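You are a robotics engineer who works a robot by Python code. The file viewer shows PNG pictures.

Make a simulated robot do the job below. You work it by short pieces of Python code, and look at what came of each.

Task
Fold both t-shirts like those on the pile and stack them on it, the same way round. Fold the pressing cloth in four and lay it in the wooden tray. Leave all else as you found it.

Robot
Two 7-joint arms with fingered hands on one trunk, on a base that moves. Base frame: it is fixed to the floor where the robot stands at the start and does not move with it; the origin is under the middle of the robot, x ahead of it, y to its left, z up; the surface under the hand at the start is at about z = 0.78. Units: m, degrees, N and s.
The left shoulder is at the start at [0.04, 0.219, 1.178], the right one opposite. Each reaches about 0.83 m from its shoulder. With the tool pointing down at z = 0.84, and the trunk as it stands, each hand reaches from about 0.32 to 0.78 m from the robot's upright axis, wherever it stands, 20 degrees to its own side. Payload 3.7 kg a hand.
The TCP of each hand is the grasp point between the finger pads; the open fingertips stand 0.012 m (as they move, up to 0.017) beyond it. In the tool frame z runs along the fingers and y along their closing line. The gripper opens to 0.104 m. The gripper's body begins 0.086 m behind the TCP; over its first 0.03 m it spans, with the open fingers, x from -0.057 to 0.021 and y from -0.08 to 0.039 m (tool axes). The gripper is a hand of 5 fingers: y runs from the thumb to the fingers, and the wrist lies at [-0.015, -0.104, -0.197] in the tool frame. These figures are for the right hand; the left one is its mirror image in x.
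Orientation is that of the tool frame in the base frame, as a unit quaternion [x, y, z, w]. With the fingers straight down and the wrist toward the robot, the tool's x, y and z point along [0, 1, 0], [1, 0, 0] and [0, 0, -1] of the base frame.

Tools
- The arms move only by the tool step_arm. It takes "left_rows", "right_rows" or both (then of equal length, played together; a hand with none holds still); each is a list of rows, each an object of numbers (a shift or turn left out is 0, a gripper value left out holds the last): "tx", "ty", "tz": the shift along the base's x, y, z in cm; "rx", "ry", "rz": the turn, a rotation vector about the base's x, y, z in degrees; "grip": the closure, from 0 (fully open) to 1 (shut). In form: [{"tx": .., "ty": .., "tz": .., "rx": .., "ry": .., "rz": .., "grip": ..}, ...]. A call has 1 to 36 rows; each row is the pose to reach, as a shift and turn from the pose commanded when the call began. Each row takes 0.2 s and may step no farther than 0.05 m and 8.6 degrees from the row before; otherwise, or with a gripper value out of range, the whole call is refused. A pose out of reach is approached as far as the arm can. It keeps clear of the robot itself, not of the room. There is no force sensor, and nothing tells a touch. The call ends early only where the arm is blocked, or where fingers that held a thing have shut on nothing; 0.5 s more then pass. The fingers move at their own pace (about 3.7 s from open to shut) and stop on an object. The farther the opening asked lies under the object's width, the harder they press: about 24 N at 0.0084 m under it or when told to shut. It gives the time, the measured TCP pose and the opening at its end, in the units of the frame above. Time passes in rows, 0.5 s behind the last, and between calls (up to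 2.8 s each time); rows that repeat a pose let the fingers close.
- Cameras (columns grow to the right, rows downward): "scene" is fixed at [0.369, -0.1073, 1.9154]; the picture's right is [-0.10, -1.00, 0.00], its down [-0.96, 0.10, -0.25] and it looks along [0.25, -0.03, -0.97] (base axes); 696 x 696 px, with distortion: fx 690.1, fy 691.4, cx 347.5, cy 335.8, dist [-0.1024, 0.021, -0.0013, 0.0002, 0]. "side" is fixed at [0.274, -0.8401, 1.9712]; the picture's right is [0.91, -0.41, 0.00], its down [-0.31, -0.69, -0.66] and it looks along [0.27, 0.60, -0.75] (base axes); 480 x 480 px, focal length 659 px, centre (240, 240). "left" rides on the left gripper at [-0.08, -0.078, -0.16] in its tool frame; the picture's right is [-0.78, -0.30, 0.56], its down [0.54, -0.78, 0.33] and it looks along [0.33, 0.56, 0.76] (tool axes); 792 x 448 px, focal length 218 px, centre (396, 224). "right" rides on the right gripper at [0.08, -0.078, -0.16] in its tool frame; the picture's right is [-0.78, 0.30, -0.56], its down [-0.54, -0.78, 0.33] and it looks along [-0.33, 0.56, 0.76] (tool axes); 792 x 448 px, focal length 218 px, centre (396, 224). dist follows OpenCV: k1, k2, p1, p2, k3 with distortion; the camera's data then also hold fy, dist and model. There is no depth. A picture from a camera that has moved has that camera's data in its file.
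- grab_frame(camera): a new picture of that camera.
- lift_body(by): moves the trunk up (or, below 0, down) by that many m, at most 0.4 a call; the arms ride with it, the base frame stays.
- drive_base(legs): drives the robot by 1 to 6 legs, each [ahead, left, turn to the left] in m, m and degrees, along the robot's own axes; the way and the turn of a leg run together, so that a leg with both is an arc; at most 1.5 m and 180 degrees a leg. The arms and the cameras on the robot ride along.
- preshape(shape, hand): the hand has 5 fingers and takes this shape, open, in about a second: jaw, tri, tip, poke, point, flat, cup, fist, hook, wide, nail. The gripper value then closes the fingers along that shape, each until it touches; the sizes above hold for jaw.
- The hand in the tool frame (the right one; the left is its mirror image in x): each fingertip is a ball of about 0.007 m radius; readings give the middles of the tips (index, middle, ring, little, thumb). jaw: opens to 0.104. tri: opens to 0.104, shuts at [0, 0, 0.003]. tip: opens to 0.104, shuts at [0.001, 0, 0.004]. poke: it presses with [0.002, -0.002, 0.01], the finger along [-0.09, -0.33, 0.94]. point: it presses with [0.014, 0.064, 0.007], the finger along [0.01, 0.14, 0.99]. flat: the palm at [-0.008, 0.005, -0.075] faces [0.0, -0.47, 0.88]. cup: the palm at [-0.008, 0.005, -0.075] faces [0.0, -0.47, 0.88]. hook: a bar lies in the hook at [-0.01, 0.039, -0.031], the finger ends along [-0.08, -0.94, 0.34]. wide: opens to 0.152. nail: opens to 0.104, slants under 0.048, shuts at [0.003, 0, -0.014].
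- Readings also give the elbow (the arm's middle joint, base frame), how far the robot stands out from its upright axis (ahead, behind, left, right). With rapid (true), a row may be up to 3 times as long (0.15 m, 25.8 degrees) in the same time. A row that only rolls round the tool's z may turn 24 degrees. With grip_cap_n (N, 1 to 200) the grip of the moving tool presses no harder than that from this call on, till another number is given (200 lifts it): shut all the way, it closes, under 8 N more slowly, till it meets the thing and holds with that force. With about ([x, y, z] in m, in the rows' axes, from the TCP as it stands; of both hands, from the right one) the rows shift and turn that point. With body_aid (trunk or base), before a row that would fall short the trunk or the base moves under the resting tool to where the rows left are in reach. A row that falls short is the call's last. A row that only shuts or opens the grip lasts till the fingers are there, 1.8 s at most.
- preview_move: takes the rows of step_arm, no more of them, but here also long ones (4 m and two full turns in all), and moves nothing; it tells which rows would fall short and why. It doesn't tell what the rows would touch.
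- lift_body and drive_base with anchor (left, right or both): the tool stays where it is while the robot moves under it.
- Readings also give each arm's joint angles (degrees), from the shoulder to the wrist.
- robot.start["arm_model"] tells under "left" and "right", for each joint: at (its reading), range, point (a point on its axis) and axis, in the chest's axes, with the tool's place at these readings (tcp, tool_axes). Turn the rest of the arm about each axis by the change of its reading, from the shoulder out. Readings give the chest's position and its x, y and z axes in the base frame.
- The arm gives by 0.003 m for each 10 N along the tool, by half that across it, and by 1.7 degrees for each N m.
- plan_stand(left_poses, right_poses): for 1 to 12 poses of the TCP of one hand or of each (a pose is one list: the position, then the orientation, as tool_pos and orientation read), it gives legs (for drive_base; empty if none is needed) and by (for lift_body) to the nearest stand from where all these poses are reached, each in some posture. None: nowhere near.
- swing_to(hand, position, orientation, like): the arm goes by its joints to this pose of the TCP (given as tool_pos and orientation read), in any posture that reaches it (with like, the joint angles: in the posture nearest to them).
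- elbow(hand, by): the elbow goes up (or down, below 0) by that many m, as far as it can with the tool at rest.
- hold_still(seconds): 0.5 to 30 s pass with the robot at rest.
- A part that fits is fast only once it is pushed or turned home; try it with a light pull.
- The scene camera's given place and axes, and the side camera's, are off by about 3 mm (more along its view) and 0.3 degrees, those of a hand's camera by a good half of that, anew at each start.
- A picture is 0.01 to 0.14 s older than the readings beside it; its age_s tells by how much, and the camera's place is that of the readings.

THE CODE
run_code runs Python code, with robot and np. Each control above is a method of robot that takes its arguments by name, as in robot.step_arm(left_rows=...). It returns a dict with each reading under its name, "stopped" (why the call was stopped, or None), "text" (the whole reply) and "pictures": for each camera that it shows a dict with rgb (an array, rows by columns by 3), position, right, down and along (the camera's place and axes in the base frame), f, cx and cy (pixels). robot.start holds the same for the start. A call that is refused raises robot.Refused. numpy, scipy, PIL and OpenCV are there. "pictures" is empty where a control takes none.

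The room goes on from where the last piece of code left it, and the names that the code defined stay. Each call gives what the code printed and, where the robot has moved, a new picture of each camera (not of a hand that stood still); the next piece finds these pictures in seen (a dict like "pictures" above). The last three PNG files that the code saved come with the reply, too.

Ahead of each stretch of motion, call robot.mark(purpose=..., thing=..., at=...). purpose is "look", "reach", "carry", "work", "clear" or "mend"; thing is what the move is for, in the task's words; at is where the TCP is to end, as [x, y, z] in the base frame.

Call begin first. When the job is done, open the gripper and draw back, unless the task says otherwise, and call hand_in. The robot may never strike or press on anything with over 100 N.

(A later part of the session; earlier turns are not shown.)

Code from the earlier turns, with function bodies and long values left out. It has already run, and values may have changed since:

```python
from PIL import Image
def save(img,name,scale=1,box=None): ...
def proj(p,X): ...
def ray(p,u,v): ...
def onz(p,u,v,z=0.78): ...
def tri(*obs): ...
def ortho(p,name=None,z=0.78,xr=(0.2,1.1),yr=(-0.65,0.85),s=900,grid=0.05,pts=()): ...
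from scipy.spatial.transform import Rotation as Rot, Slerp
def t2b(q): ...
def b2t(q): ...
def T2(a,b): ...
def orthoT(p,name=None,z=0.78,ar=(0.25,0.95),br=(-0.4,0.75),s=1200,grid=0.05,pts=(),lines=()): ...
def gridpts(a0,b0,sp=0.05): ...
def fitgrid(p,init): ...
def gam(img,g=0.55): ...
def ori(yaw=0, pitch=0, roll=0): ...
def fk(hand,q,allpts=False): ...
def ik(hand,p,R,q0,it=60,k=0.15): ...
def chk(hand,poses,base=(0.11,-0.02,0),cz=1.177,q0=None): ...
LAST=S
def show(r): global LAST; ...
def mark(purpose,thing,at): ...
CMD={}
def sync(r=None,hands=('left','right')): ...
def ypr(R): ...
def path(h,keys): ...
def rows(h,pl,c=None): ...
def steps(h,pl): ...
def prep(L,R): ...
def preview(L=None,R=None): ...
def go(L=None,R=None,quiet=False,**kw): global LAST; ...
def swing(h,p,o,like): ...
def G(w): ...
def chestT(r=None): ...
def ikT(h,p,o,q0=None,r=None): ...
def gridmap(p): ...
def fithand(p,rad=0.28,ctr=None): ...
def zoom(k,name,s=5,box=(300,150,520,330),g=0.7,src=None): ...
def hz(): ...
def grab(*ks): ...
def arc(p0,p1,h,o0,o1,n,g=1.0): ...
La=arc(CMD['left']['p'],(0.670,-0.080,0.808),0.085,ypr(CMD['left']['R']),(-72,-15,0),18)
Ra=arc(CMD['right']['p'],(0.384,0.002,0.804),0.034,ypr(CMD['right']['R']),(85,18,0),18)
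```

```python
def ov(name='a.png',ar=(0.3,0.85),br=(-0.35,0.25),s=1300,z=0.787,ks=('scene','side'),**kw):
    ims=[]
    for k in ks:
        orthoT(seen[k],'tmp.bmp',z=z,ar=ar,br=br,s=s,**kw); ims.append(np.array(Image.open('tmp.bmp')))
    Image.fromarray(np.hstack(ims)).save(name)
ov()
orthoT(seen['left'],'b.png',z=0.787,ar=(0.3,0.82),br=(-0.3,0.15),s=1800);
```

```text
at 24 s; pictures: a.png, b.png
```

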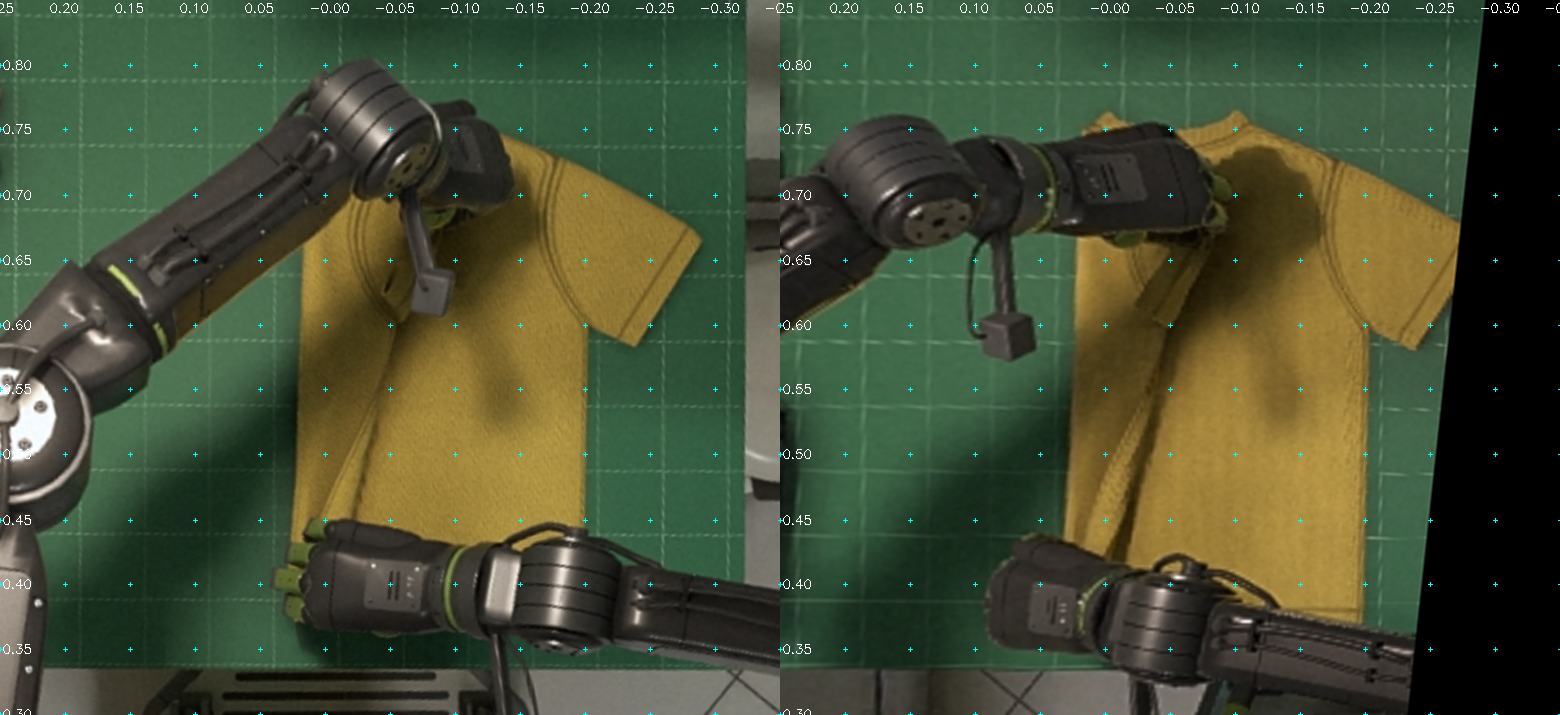

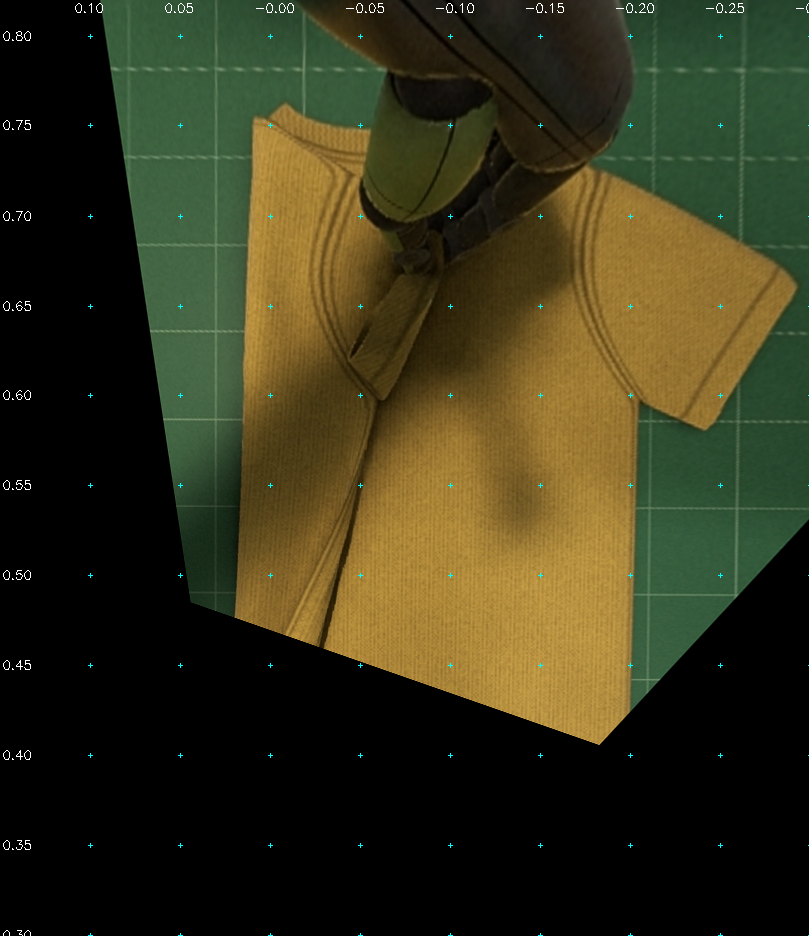

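```python
Lk=[(4,(0.672,-0.088,0.809),None,G(0.03)),(5,(0.672,-0.089,0.810),(-72,-15,0),None),(10,(0.66,-0.085,0.87),(-72,-5,0),G(0.032))]
Rk=[(4,(0.384,-0.010,0.804),(85,14,0),G(0.035)),(8,(0.384,-0.055,0.804),(85,6,0),None),(10,(0.388,-0.085,0.825),(83,4,0),G(0.036))]
mark('clear','yellow t-shirt, left fold',(0.66,-0.085,0.87))
r=go(Lk,Rk,quiet=True)
Lk=[(5,(0.58,-0.02,0.89),(-76,0,0),None),(11,(0.43,-0.09,0.87),(-83,2,0),None),(16,(0.392,-0.170,0.83),(-85,2,0),G(0.032))]
Rk=[(5,(0.47,-0.24,0.87),(72,2,0),None),(12,(0.655,-0.262,0.84),(58,2,0),None),(16,(0.656,-0.262,0.83),(58,2,0),G(0.036))]
preview(Lk,Rk)
mark('reach','yellow t-shirt, right sleeve and hem corner',(0.656,-0.262,0.83))
r=go(Lk,Rk)
grab(); ov()
```

```text
left max step [0.033 1.667] n 16
right max step [0.05  2.938] n 16
every row is in reach
left fingertips at the last pose, as now bent (base frame): [[0.31, -0.3, 0.828], [0.326, -0.304, 0.828], [0.343, -0.309, 0.832], [0.357, -0.313, 0.844], [0.326, -0.256, 0.827]]
right fingertips at the last pose, as now bent (base frame): [[0.56, -0.429, 0.827], [0.571, -0.442, 0.827], [0.582, -0.455, 0.831], [0.592, -0.464, 0.843], [0.525, -0.466, 0.826]]
Traceback (most recent call last):
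  File "code20", line 10, in <module>
    r=go(Lk,Rk)
  File "code10", line 49, in go
    assert s[0]<=0.0499*lim and s[1]<=8.59*lim,(h,s)
           ^^^^^^^^^^^^^^^^^^^^^^^^^^^^^^^^^^^
AssertionError: ('right', (np.float64(0.05032044252307), np.float64(2.938221969957825)))
at 27 s; pictures: scene, right, left, side
```

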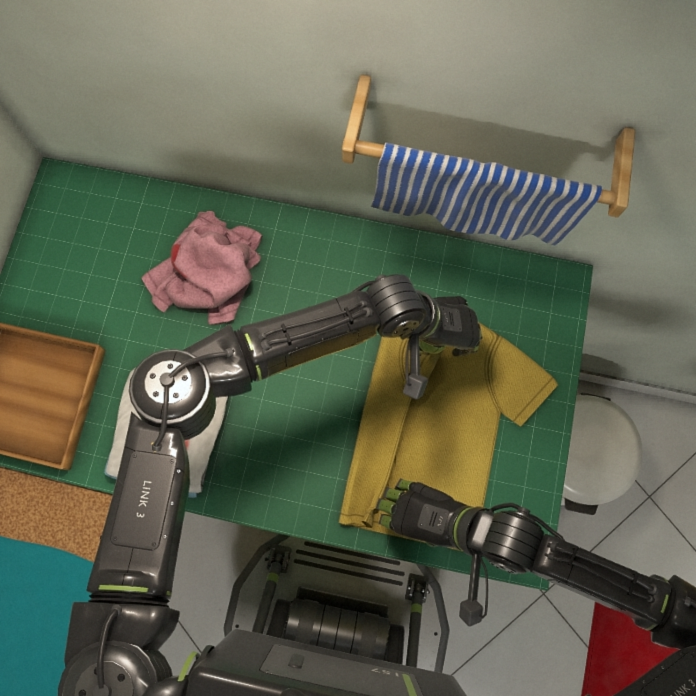

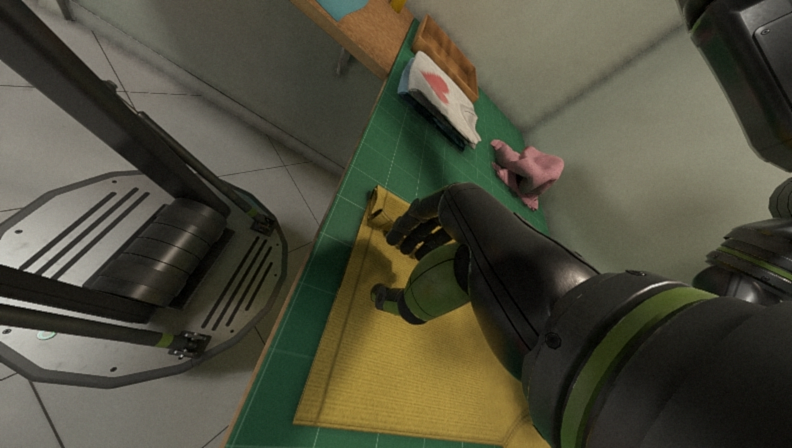

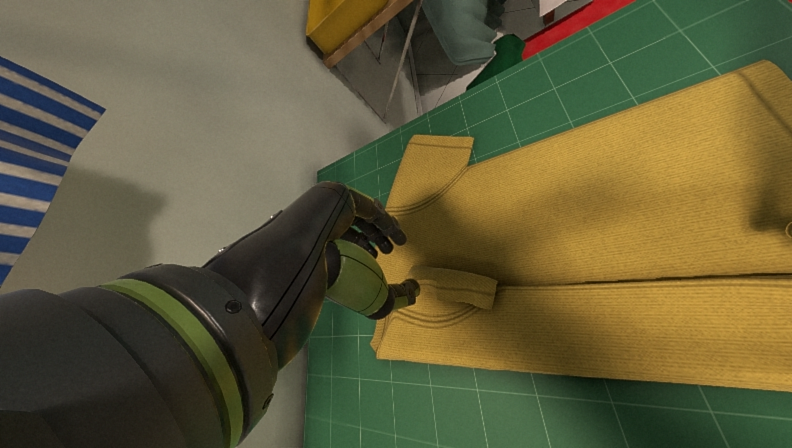

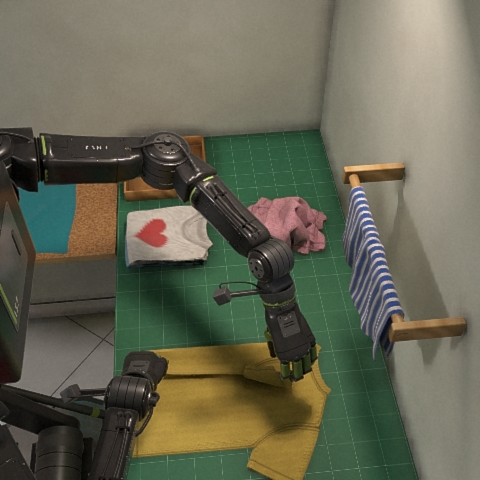

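```python
show(LAST); print(CMD)
def resample(h,pl,m):
    pp=[(CMD[h]['p'],CMD[h]['R'],CMD[h]['g'])]+list(pl); n=len(pl); t=np.arange(n+1); tt=np.linspace(0,n,m+1)[1:]
    Ps=np.stack([np.interp(tt,t,[q[0][i] for q in pp]) for i in range(3)],1)
    Rs=Slerp(t,Rot.from_matrix(np.array([q[1] for q in pp])))(tt).as_matrix(); Gs=np.interp(tt,t,[q[2] for q in pp])
    return [(Ps[i],Rs[i],float(Gs[i])) for i in range(m)]
def prep(L,R,lim=1):
    pls={h:(path(h,k) if isinstance(k[0][0],(int,float)) else list(k)) for h,k in (('left',L),('right',R)) if k}
    n=max(len(v) for v in pls.values())
    for h in pls: pls[h]+= [pls[h][-1]]*(n-len(pls[h]))
    f=max(max(steps(h,pls[h])[0]/(0.049*lim),steps(h,pls[h])[1]/(8.4*lim)) for h in pls)
    if f>1:
        n=int(np.ceil(n*f)); pls={h:resample(h,pls[h],n) for h in pls}
    return pls,n
def go(L=None,R=None,quiet=False,**kw):
    global LAST
    pls,n=prep(L,R,3 if kw.get('rapid') else 1)
    for i in range(0,n,36):
        r=robot.step_arm(**{h+'_rows':rows(h,pls[h][i:i+36]) for h in pls},**kw); LAST=r
        for h in pls:
            p,Rm,g=pls[h][i:i+36][-1]; CMD[h]=dict(p=np.array(p),R=Rm,g=g)
        if r['stopped']:
            print('STOPPED',r['text']); sync(r,list(pls)); raise RuntimeError('stopped')
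    if not quiet:
        show(r)
        for h in pls: print(h,'dev mm',((b2t(r[h+'_tool_pos'])-CMD[h]['p'])*1000).round(1))
    return r
grab(); ov(); zoom('right','b.png',6,(300,150,480,300))
```

```text
t 27.1 stopped None
left [ 0.6583 -0.0838  0.8713] ypr [-72.1  -5.   -0.2] w 0.033 q [79.5, 10.4, -91.9, 66.6, 92.1, -51.8, -19.2] el [0.47 0.24 1.12]
right [ 0.3882 -0.0854  0.8249] ypr [83.1  4.3 -0.1] w 0.0351 q [47.0, 54.4, -81.6, 132.6, 58.9, -45.9, -8.2] el [ 0.31 -0.49  1.04]
{'left': {'p': array([ 0.66 , -0.085,  0.87 ]), 'R': array([[ 0.95105652,  0.30784109, -0.02693261],
       [ 0.30901699, -0.94743746,  0.08289004],
       [ 0.        , -0.08715574, -0.9961947 ]]), 'g': 0.6923076923076923}, 'right': {'p': array([ 0.388, -0.085,  0.825]), 'R': array([[-0.99254615,  0.12157248,  0.00850118],
       [ 0.12186934,  0.99012836,  0.06923652],
       [ 0.        ,  0.06975647, -0.99756405]]), 'g': 0.6538461538461539}}
at 27 s; pictures: a.png, b.png
```

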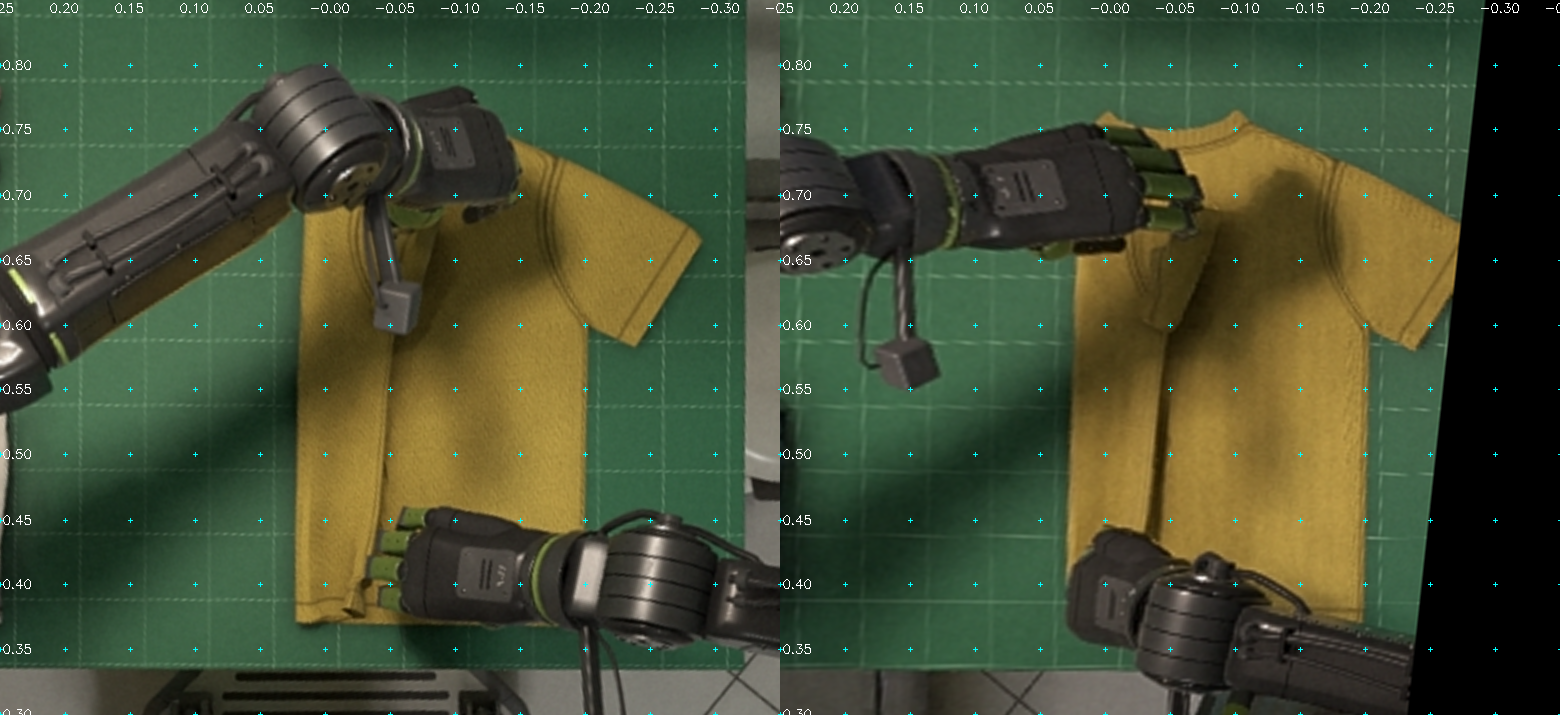

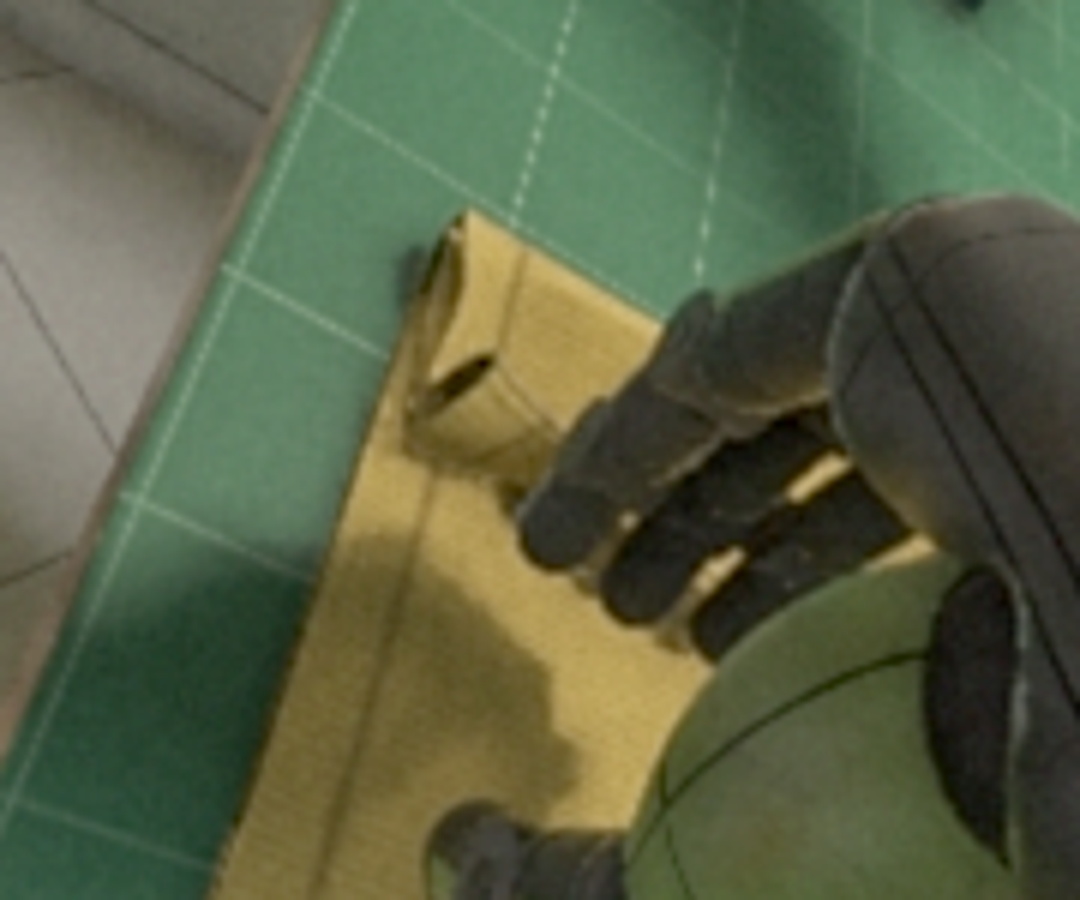

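```python
Lk=[(5,(0.58,-0.02,0.89),(-76,0,0),None),(11,(0.43,-0.10,0.865),(-83,2,0),G(0.028)),(16,(0.390,-0.181,0.815),(-85,2,0),None),(19,(0.390,-0.181,0.799),None,None),(21,(0.390,-0.181,0.7938),None,None)]
Rk=[(6,(0.48,-0.24,0.87),(72,2,0),None),(13,(0.650,-0.265,0.835),(58,2,0),G(0.032)),(16,(0.654,-0.265,0.812),(58,2,0),None),(19,(0.654,-0.265,0.797),None,None),(21,(0.654,-0.265,0.7912),None,None)]
preview(Lk,Rk)
mark('reach','yellow t-shirt, right sleeve and hem corner',(0.654,-0.265,0.791))
r=go(Lk,Rk)
grab('left','right'); hz()
for k in ('left','right'): print(k,fithand(seen[k],ctr=CMD[k]['p'][:2]))
```

```text
left max step [0.034 1.667] n 21
right max step [0.043 2.657] n 21
every row is in reach
left fingertips at the last pose, as now bent (base frame): [[0.304, -0.31, 0.792], [0.321, -0.314, 0.792], [0.337, -0.318, 0.796], [0.352, -0.323, 0.808], [0.321, -0.266, 0.791]]
right fingertips at the last pose, as now bent (base frame): [[0.557, -0.431, 0.788], [0.568, -0.444, 0.788], [0.579, -0.457, 0.792], [0.589, -0.467, 0.804], [0.522, -0.468, 0.787]]
t 32.5 stopped None
left [ 0.3879 -0.1796  0.7954] ypr [-84.9   2.   -0.1] w 0.0272 q [61.8, 7.6, -100.4, 105.6, 44.7, -48.2, 23.5] el [0.44 0.22 1.03]
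right [ 0.6551 -0.2643  0.7958] ypr [57.6  2.1  0.2] w 0.0315 q [57.2, 50.1, -73.4, 76.5, 100.2, -45.7, -46.8] el [ 0.34 -0.47  1.06]
left dev mm [-2.1  1.4  1.6]
right dev mm [1.1 0.7 4.6]
left (array([-3.100e-03, -5.100e-03, -2.200e-03,  7.786e-01,  7.000e-04,
       -1.000e-04]), -1.14)
right (array([-0.0063, -0.0068, -0.0109,  0.7833,  0.008 ,  0.0048]), -2.11)
at 33 s; pictures: scene, right, left, side, h.png
```

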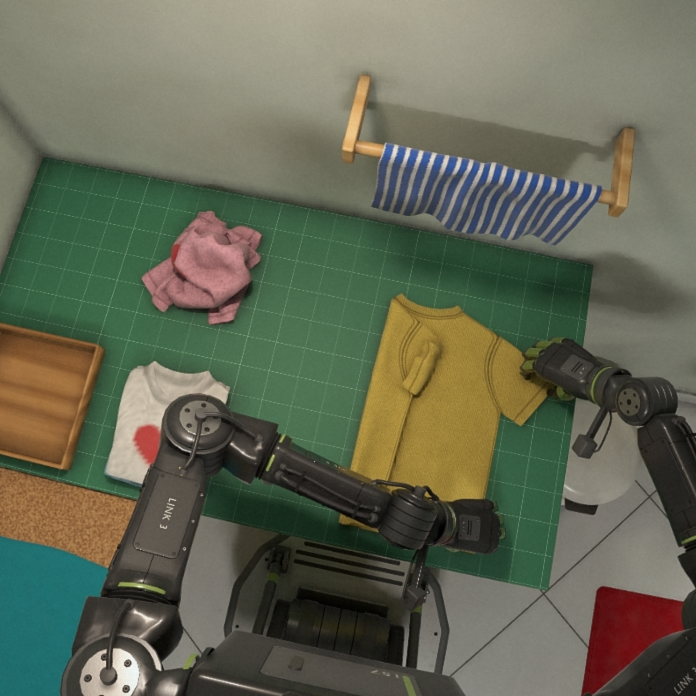

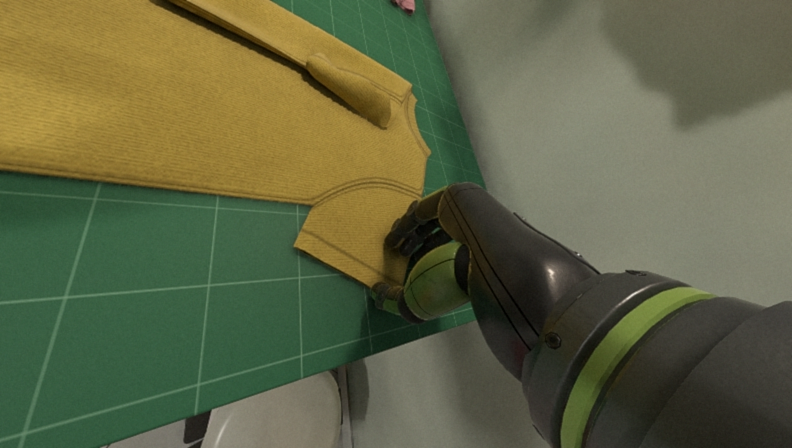

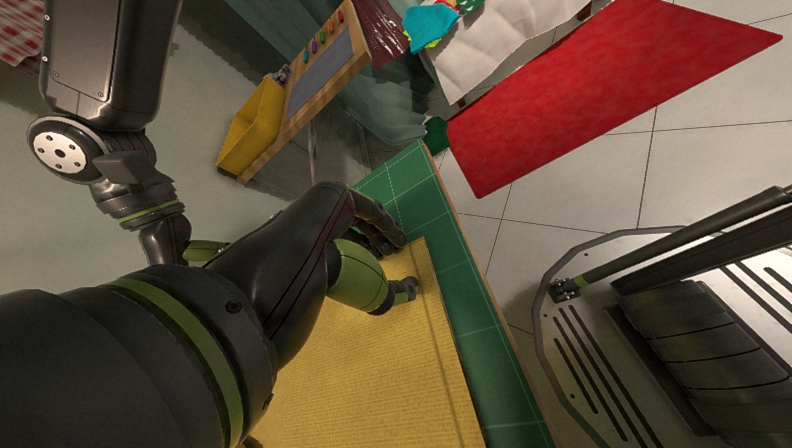

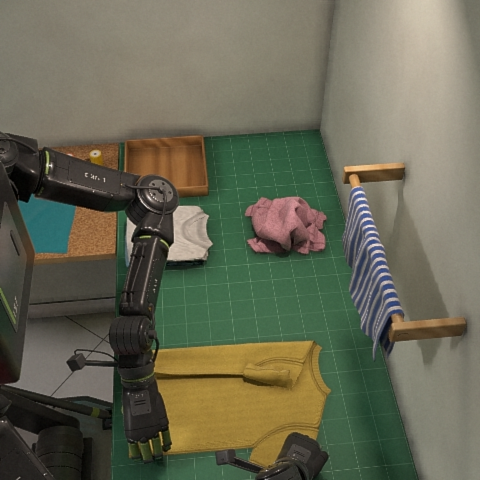

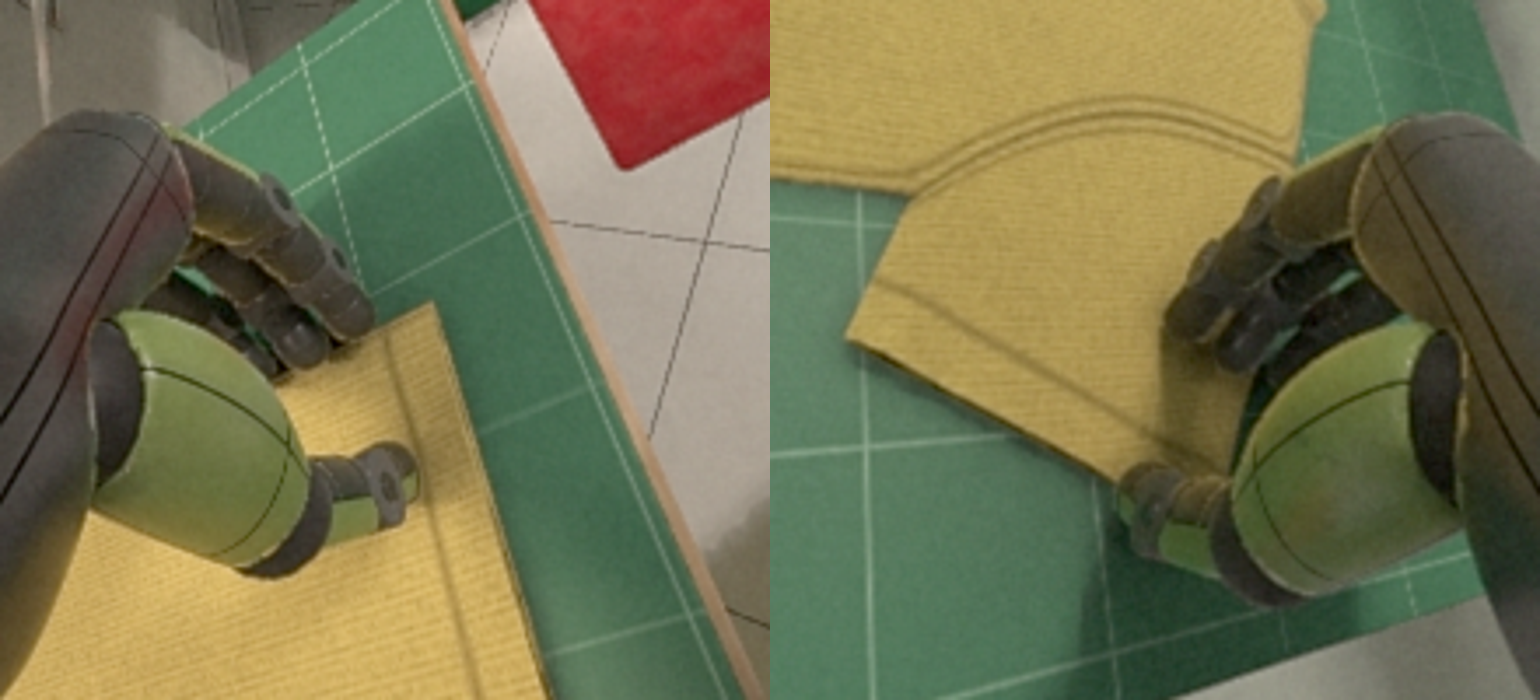

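```python
mark('reach','yellow t-shirt, right sleeve and hem corner',(0.654,-0.265,0.793))
r=go([(2,(0.390,-0.181,0.7902),None,G(0.028)),(3,None,None,G(0.028)),(10,None,None,1.0),(12,None,None,1.0)],[(2,(0.654,-0.265,0.7932),None,G(0.032)),(10,None,None,1.0),(12,None,None,1.0)])
grab(); hz(); ov()
```

```text
t 35.9 stopped None
left [ 0.3883 -0.1802  0.7934] ypr [-84.9   2.2  -0.2] w 0.0039 q [61.5, 7.6, -100.5, 105.4, 44.4, -47.8, 23.3] el [0.44 0.22 1.02]
right [ 0.6544 -0.2651  0.7953] ypr [57.6  2.2  0.2] w 0.0076 q [57.0, 50.3, -73.2, 76.7, 100.4, -45.6, -47.0] el [ 0.34 -0.47  1.07]
left dev mm [-1.7  0.8  3.2]
right dev mm [ 0.4 -0.1  2.1]
at 37 s; pictures: scene, right, left, side, h.png, a.png
```

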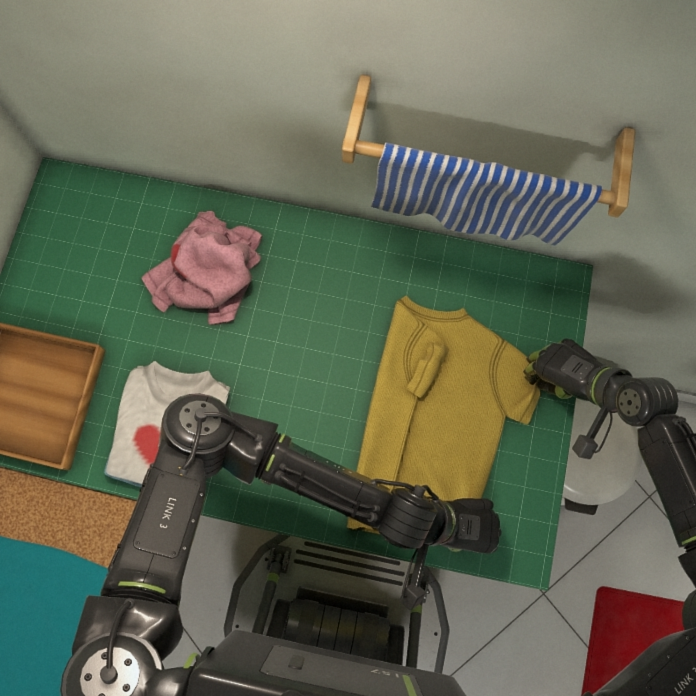

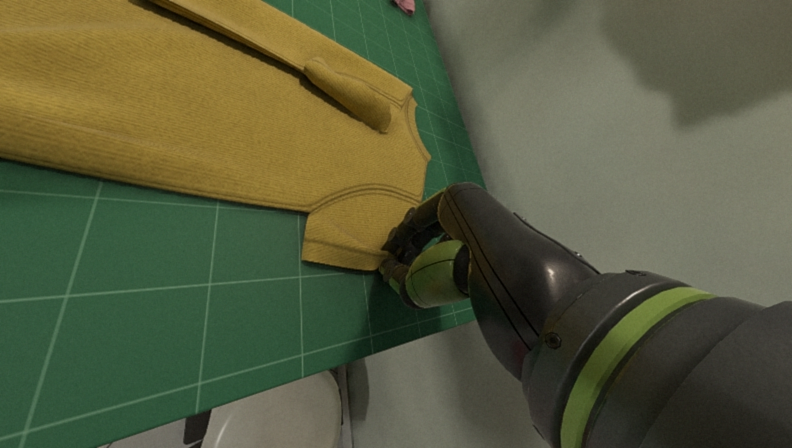

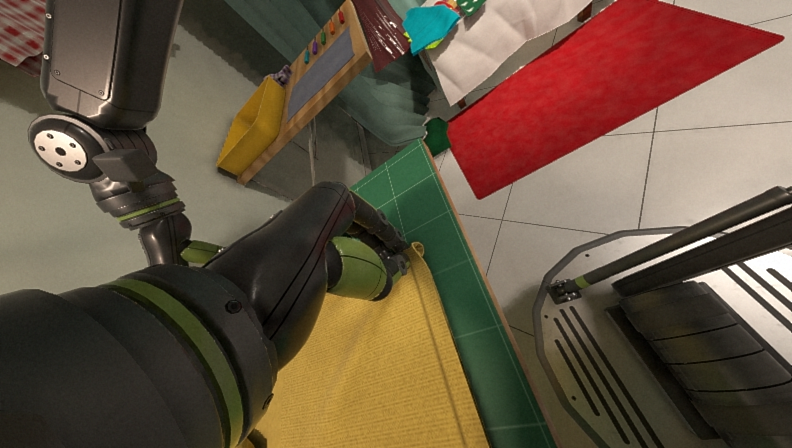

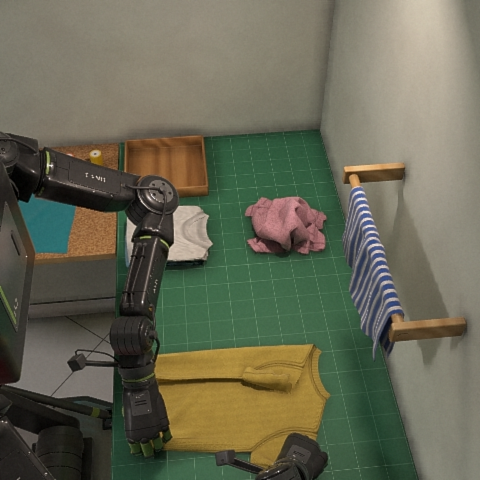

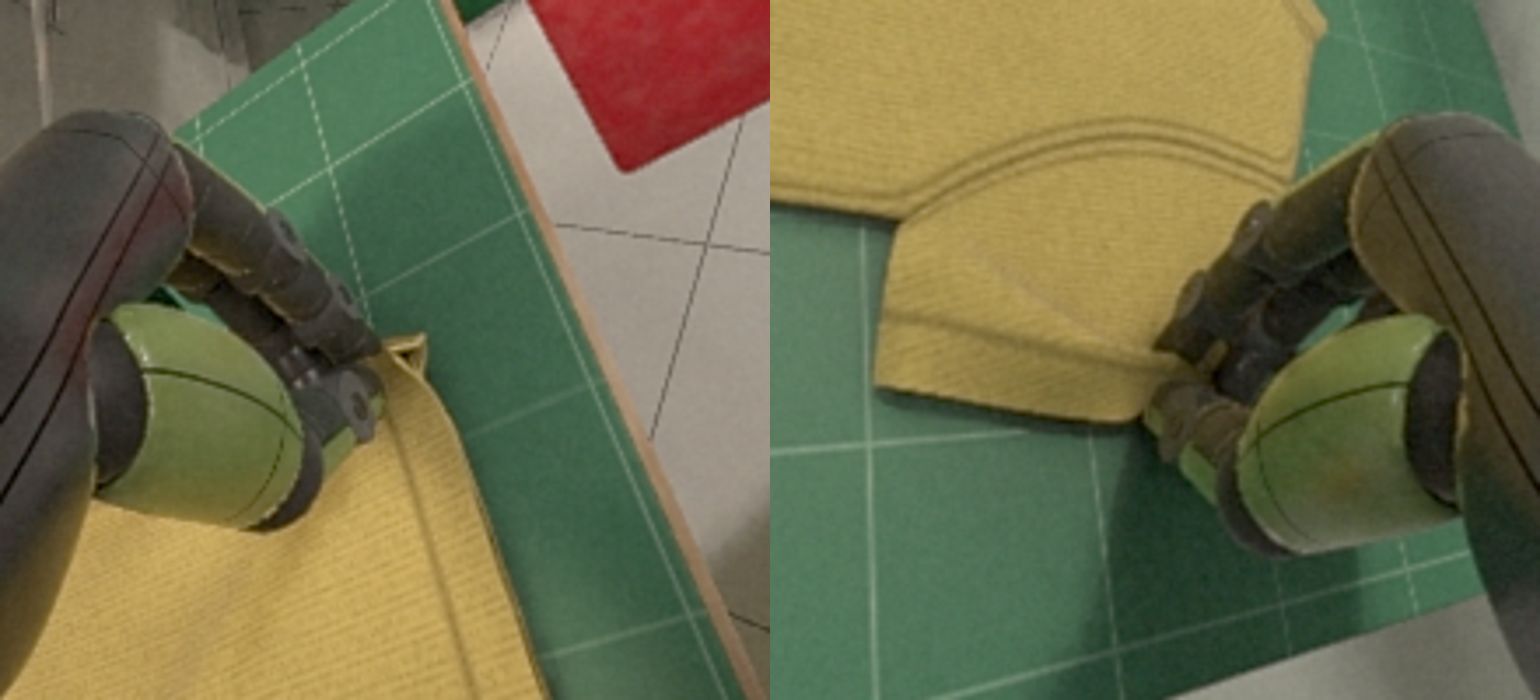

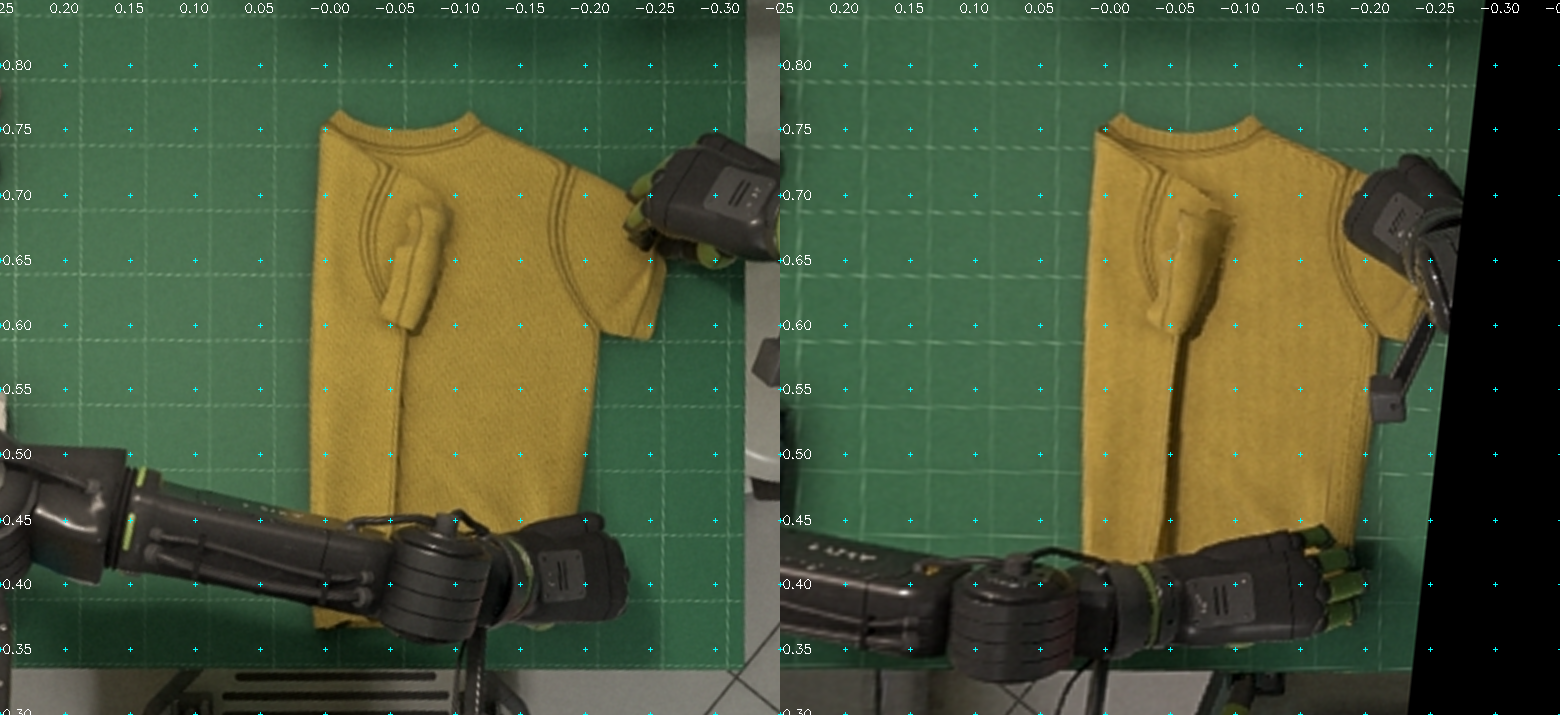

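```python
Ra=arc(CMD['right']['p'],(0.656,-0.078,0.812),0.072,ypr(CMD['right']['R']),(72,-15,0),17)
La=arc(CMD['left']['p'],(0.388,-0.146,0.806),0.024,ypr(CMD['left']['R']),(-85,18,0),17)
preview(La,Ra)
mark('work','yellow t-shirt, fold right side in',(0.656,-0.078,0.812))
r=go(La,Ra)
grab(); hz(); ov()
```

```text
left max step [0.005 1.176] n 17
right max step [0.022 1.618] n 17
every row is in reach
left fingertips at the last pose, as now bent (base frame): [[0.317, -0.266, 0.806], [0.333, -0.264, 0.806], [0.351, -0.263, 0.807], [0.366, -0.265, 0.82], [0.323, -0.255, 0.808]]
right fingertips at the last pose, as now bent (base frame): [[0.602, -0.263, 0.805], [0.614, -0.275, 0.807], [0.626, -0.286, 0.811], [0.641, -0.291, 0.822], [0.598, -0.275, 0.813]]
t 44.1 stopped None
left [ 0.3868 -0.1446  0.8071] ypr [-85.2  17.8  -0.1] w 0.0015 q [54.3, 23.3, -98.1, 114.9, 34.1, -31.8, 20.5] el [0.4  0.31 1.  ]
right [ 0.6562 -0.0786  0.8115] ypr [ 71.6 -14.8  -0.1] w 0.0 q [70.6, 20.8, -85.0, 68.7, 83.5, -61.4, -26.8] el [ 0.44 -0.33  1.08]
left dev mm [-1.2  1.4  1.1]
right dev mm [ 0.2 -0.6 -0.5]
at 45 s; pictures: scene, right, left, side, h.png, a.png
```

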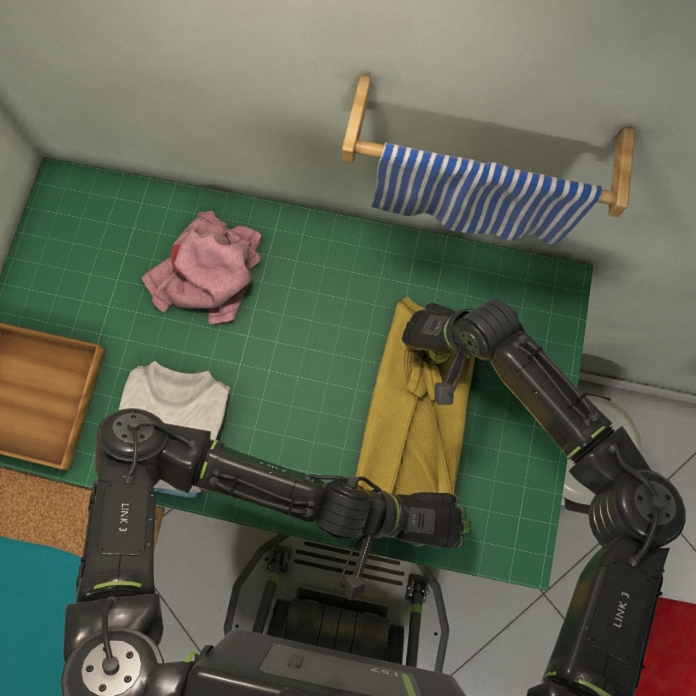

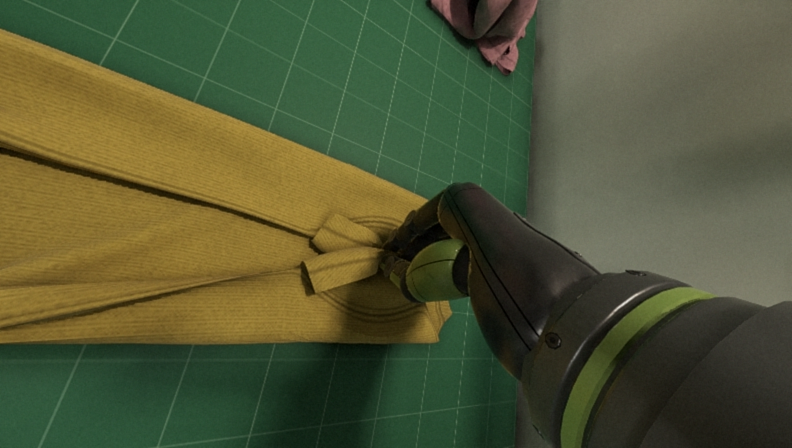

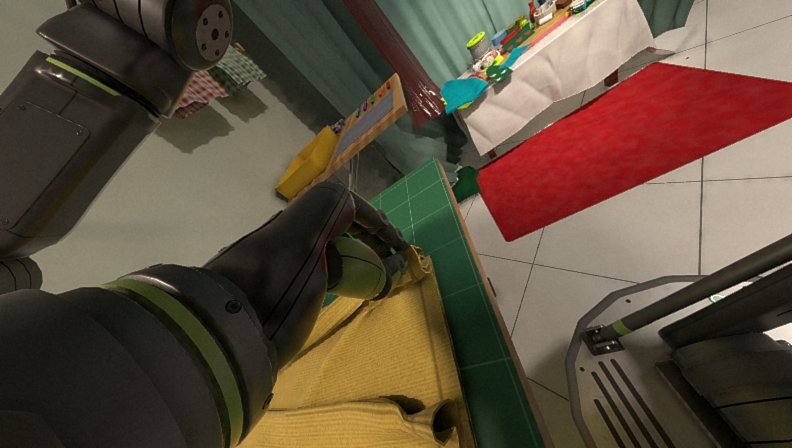

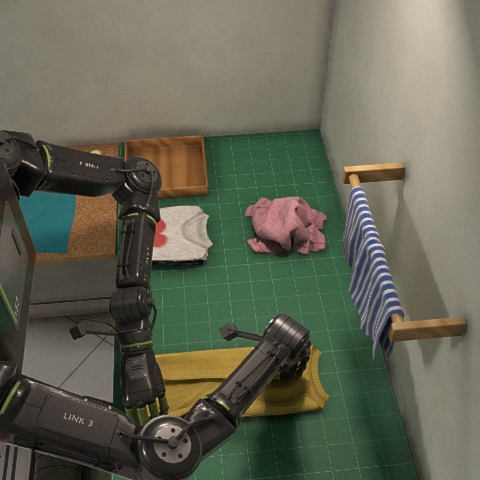

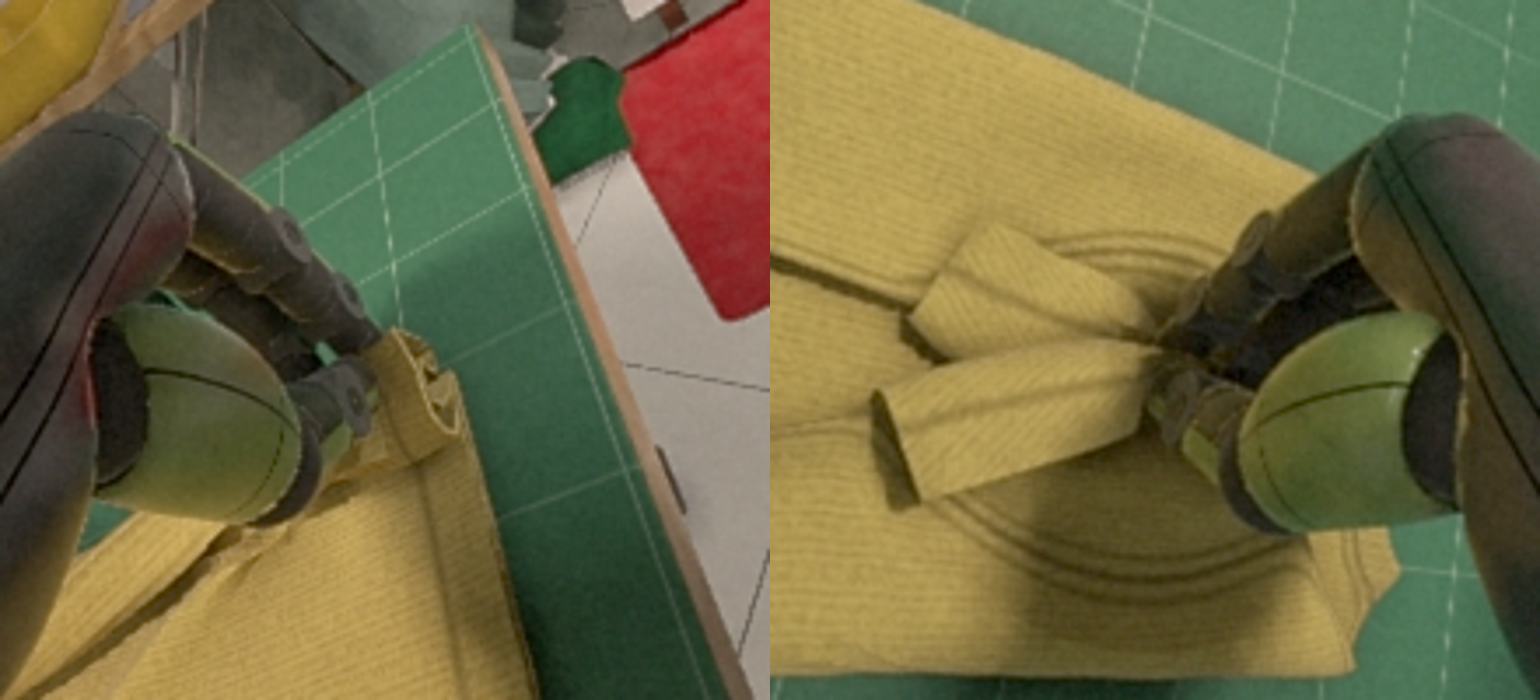

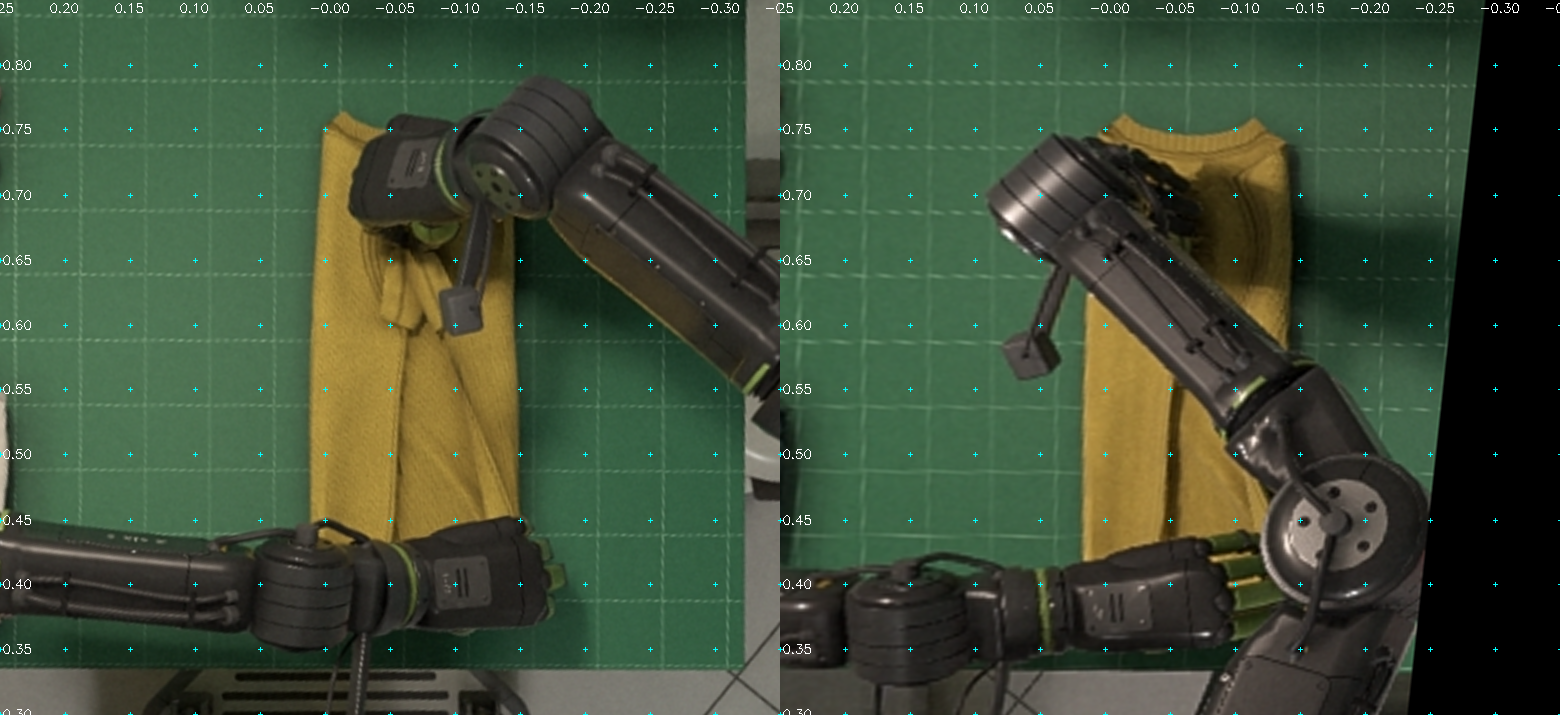

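```python
zoom('left','b.png',12,(370,220,460,310))
for uv,z in [((428.6,275.7),0.795),((430,256),0.787),((413,244),0.80)]: print(b2t(onz(seen['left'],*uv,z)).round(3))
print(LAST['left_fingertips'],LAST['right_fingertips'])
```

```text
[ 0.368 -0.129  0.795]
[ 0.367 -0.154  0.787]
[ 0.376 -0.166  0.8  ]
[[-0.0053, 0.0119, 0.0056], [0.011, 0.005, 0.003], [0.028, 0.0017, 0.0008], [0.0434, 0.0041, -0.0115], [-0.0014, 0.0011, -0.0011]] [[0.0047, 0.0128, 0.0049], [-0.0126, 0.0031, 0.0021], [-0.0265, 0.0018, -0.0004], [-0.0434, 0.004, -0.0116], [0.0028, 0.0006, 0.0005]]
at 45 s; pictures: b.png
```

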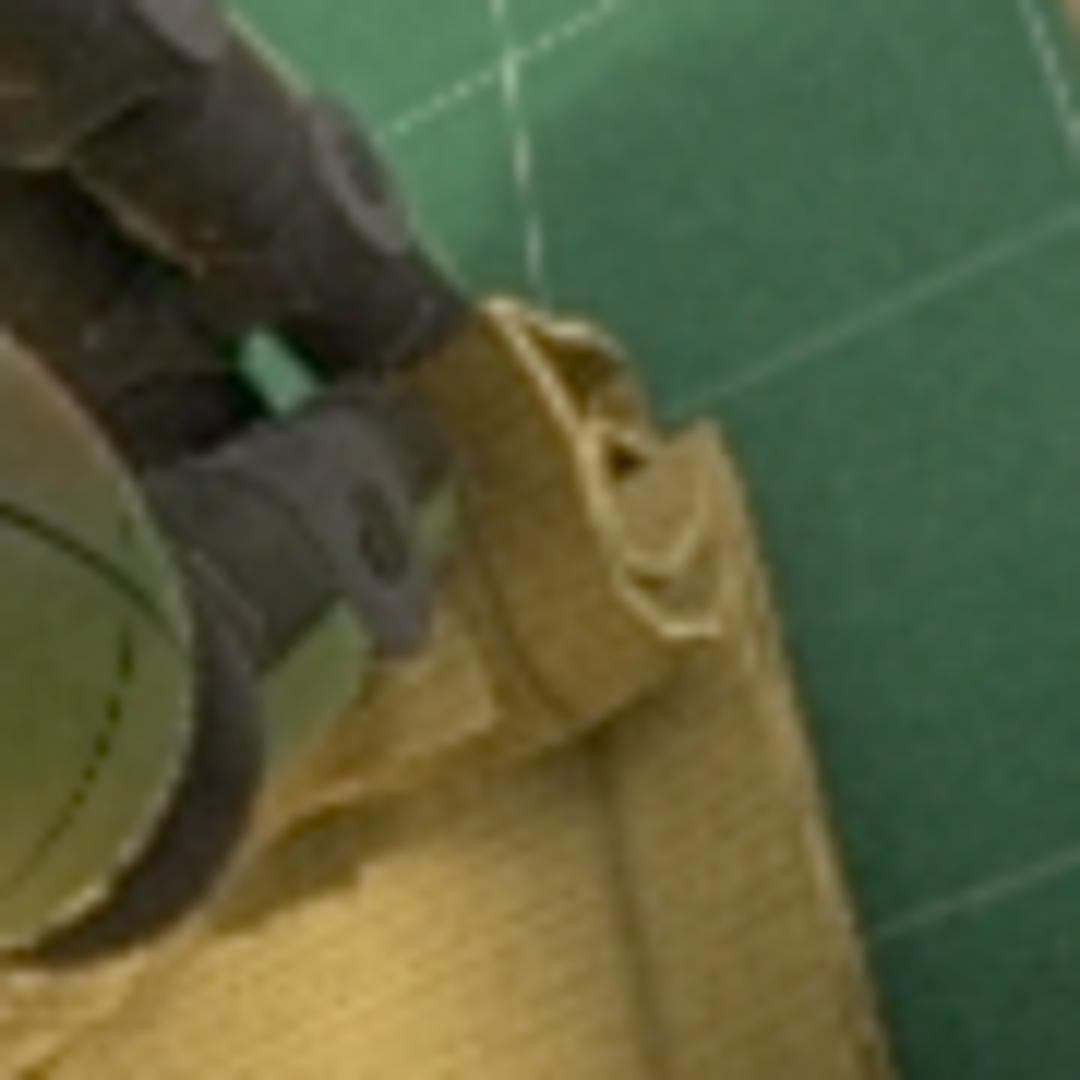

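```python
Lk=[(3,(0.388,-0.124,0.809),(-85,20,0),1.0),(7,(0.388,-0.110,0.805),(-85,14,0),G(0.033)),(11,(0.388,-0.066,0.8045),(-85,6,0),None),(13,(0.388,-0.04,0.822),(-80,4,0),G(0.036))]
Rk=[(3,(0.656,-0.078,0.812),None,1.0),(7,(0.658,-0.072,0.814),(72,-15,0),G(0.03)),(13,(0.64,-0.10,0.875),(66,-4,0),G(0.036))]
mark('clear','yellow t-shirt, right fold',(0.64,-0.10,0.875))
r=go(Lk,Rk,quiet=True)
Lk=[(6,(0.385,0.01,0.845),(-55,2,0),None),(12,(0.385,0.005,0.84),(-45,2,0),None)]
Rk=[(6,(0.52,-0.17,0.875),(55,0,0),None),(12,(0.385,-0.15,0.84),(45,2,0),None)]
preview(Lk,Rk)
mark('reach','yellow t-shirt, hem corners',(0.385,-0.15,0.84))
r=go(Lk,Rk)
grab(); ov()
```

```text
left max step [0.013 5.708] n 12
right max step [0.031 2.569] n 12
right hand would fall short: row 11, 12 (row 11: joint 4 at its end (1 is at the shoulder); short by 0.017 m and 1.0 degrees; the last pose is in reach with the trunk moved by 0.05 m; with body_aid the robot looks for a place from which the rows are in reach)
left fingertips at the last pose, as now bent (base frame): [[0.373, -0.134, 0.838], [0.388, -0.127, 0.838], [0.403, -0.12, 0.842], [0.417, -0.114, 0.854], [0.355, -0.087, 0.837]]
right fingertips at the last pose, as now bent (base frame): [[0.34, -0.244, 0.837], [0.348, -0.259, 0.837], [0.356, -0.274, 0.841], [0.364, -0.287, 0.853], [0.298, -0.273, 0.836]]
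t 51.4 stopped None
left [0.383  0.0077 0.842 ] ypr [-45.7   2.1  -0. ] w 0.0347 q [50.8, 40.0, -93.2, 142.7, 16.3, -74.6, 58.4] el [0.36 0.39 1.02]
right [ 0.4077 -0.1552  0.8475] ypr [46.4  1.6  0.3] w 0.036 q [46.2, 67.4, -81.8, 143.8, 30.6, -52.1, 39.6] el [ 0.26 -0.52  1.08]
left dev mm [-2.   2.7  2. ]
right dev mm [22.7 -5.2  7.5]
at 51 s; pictures: scene, right, left, side, a.png
```

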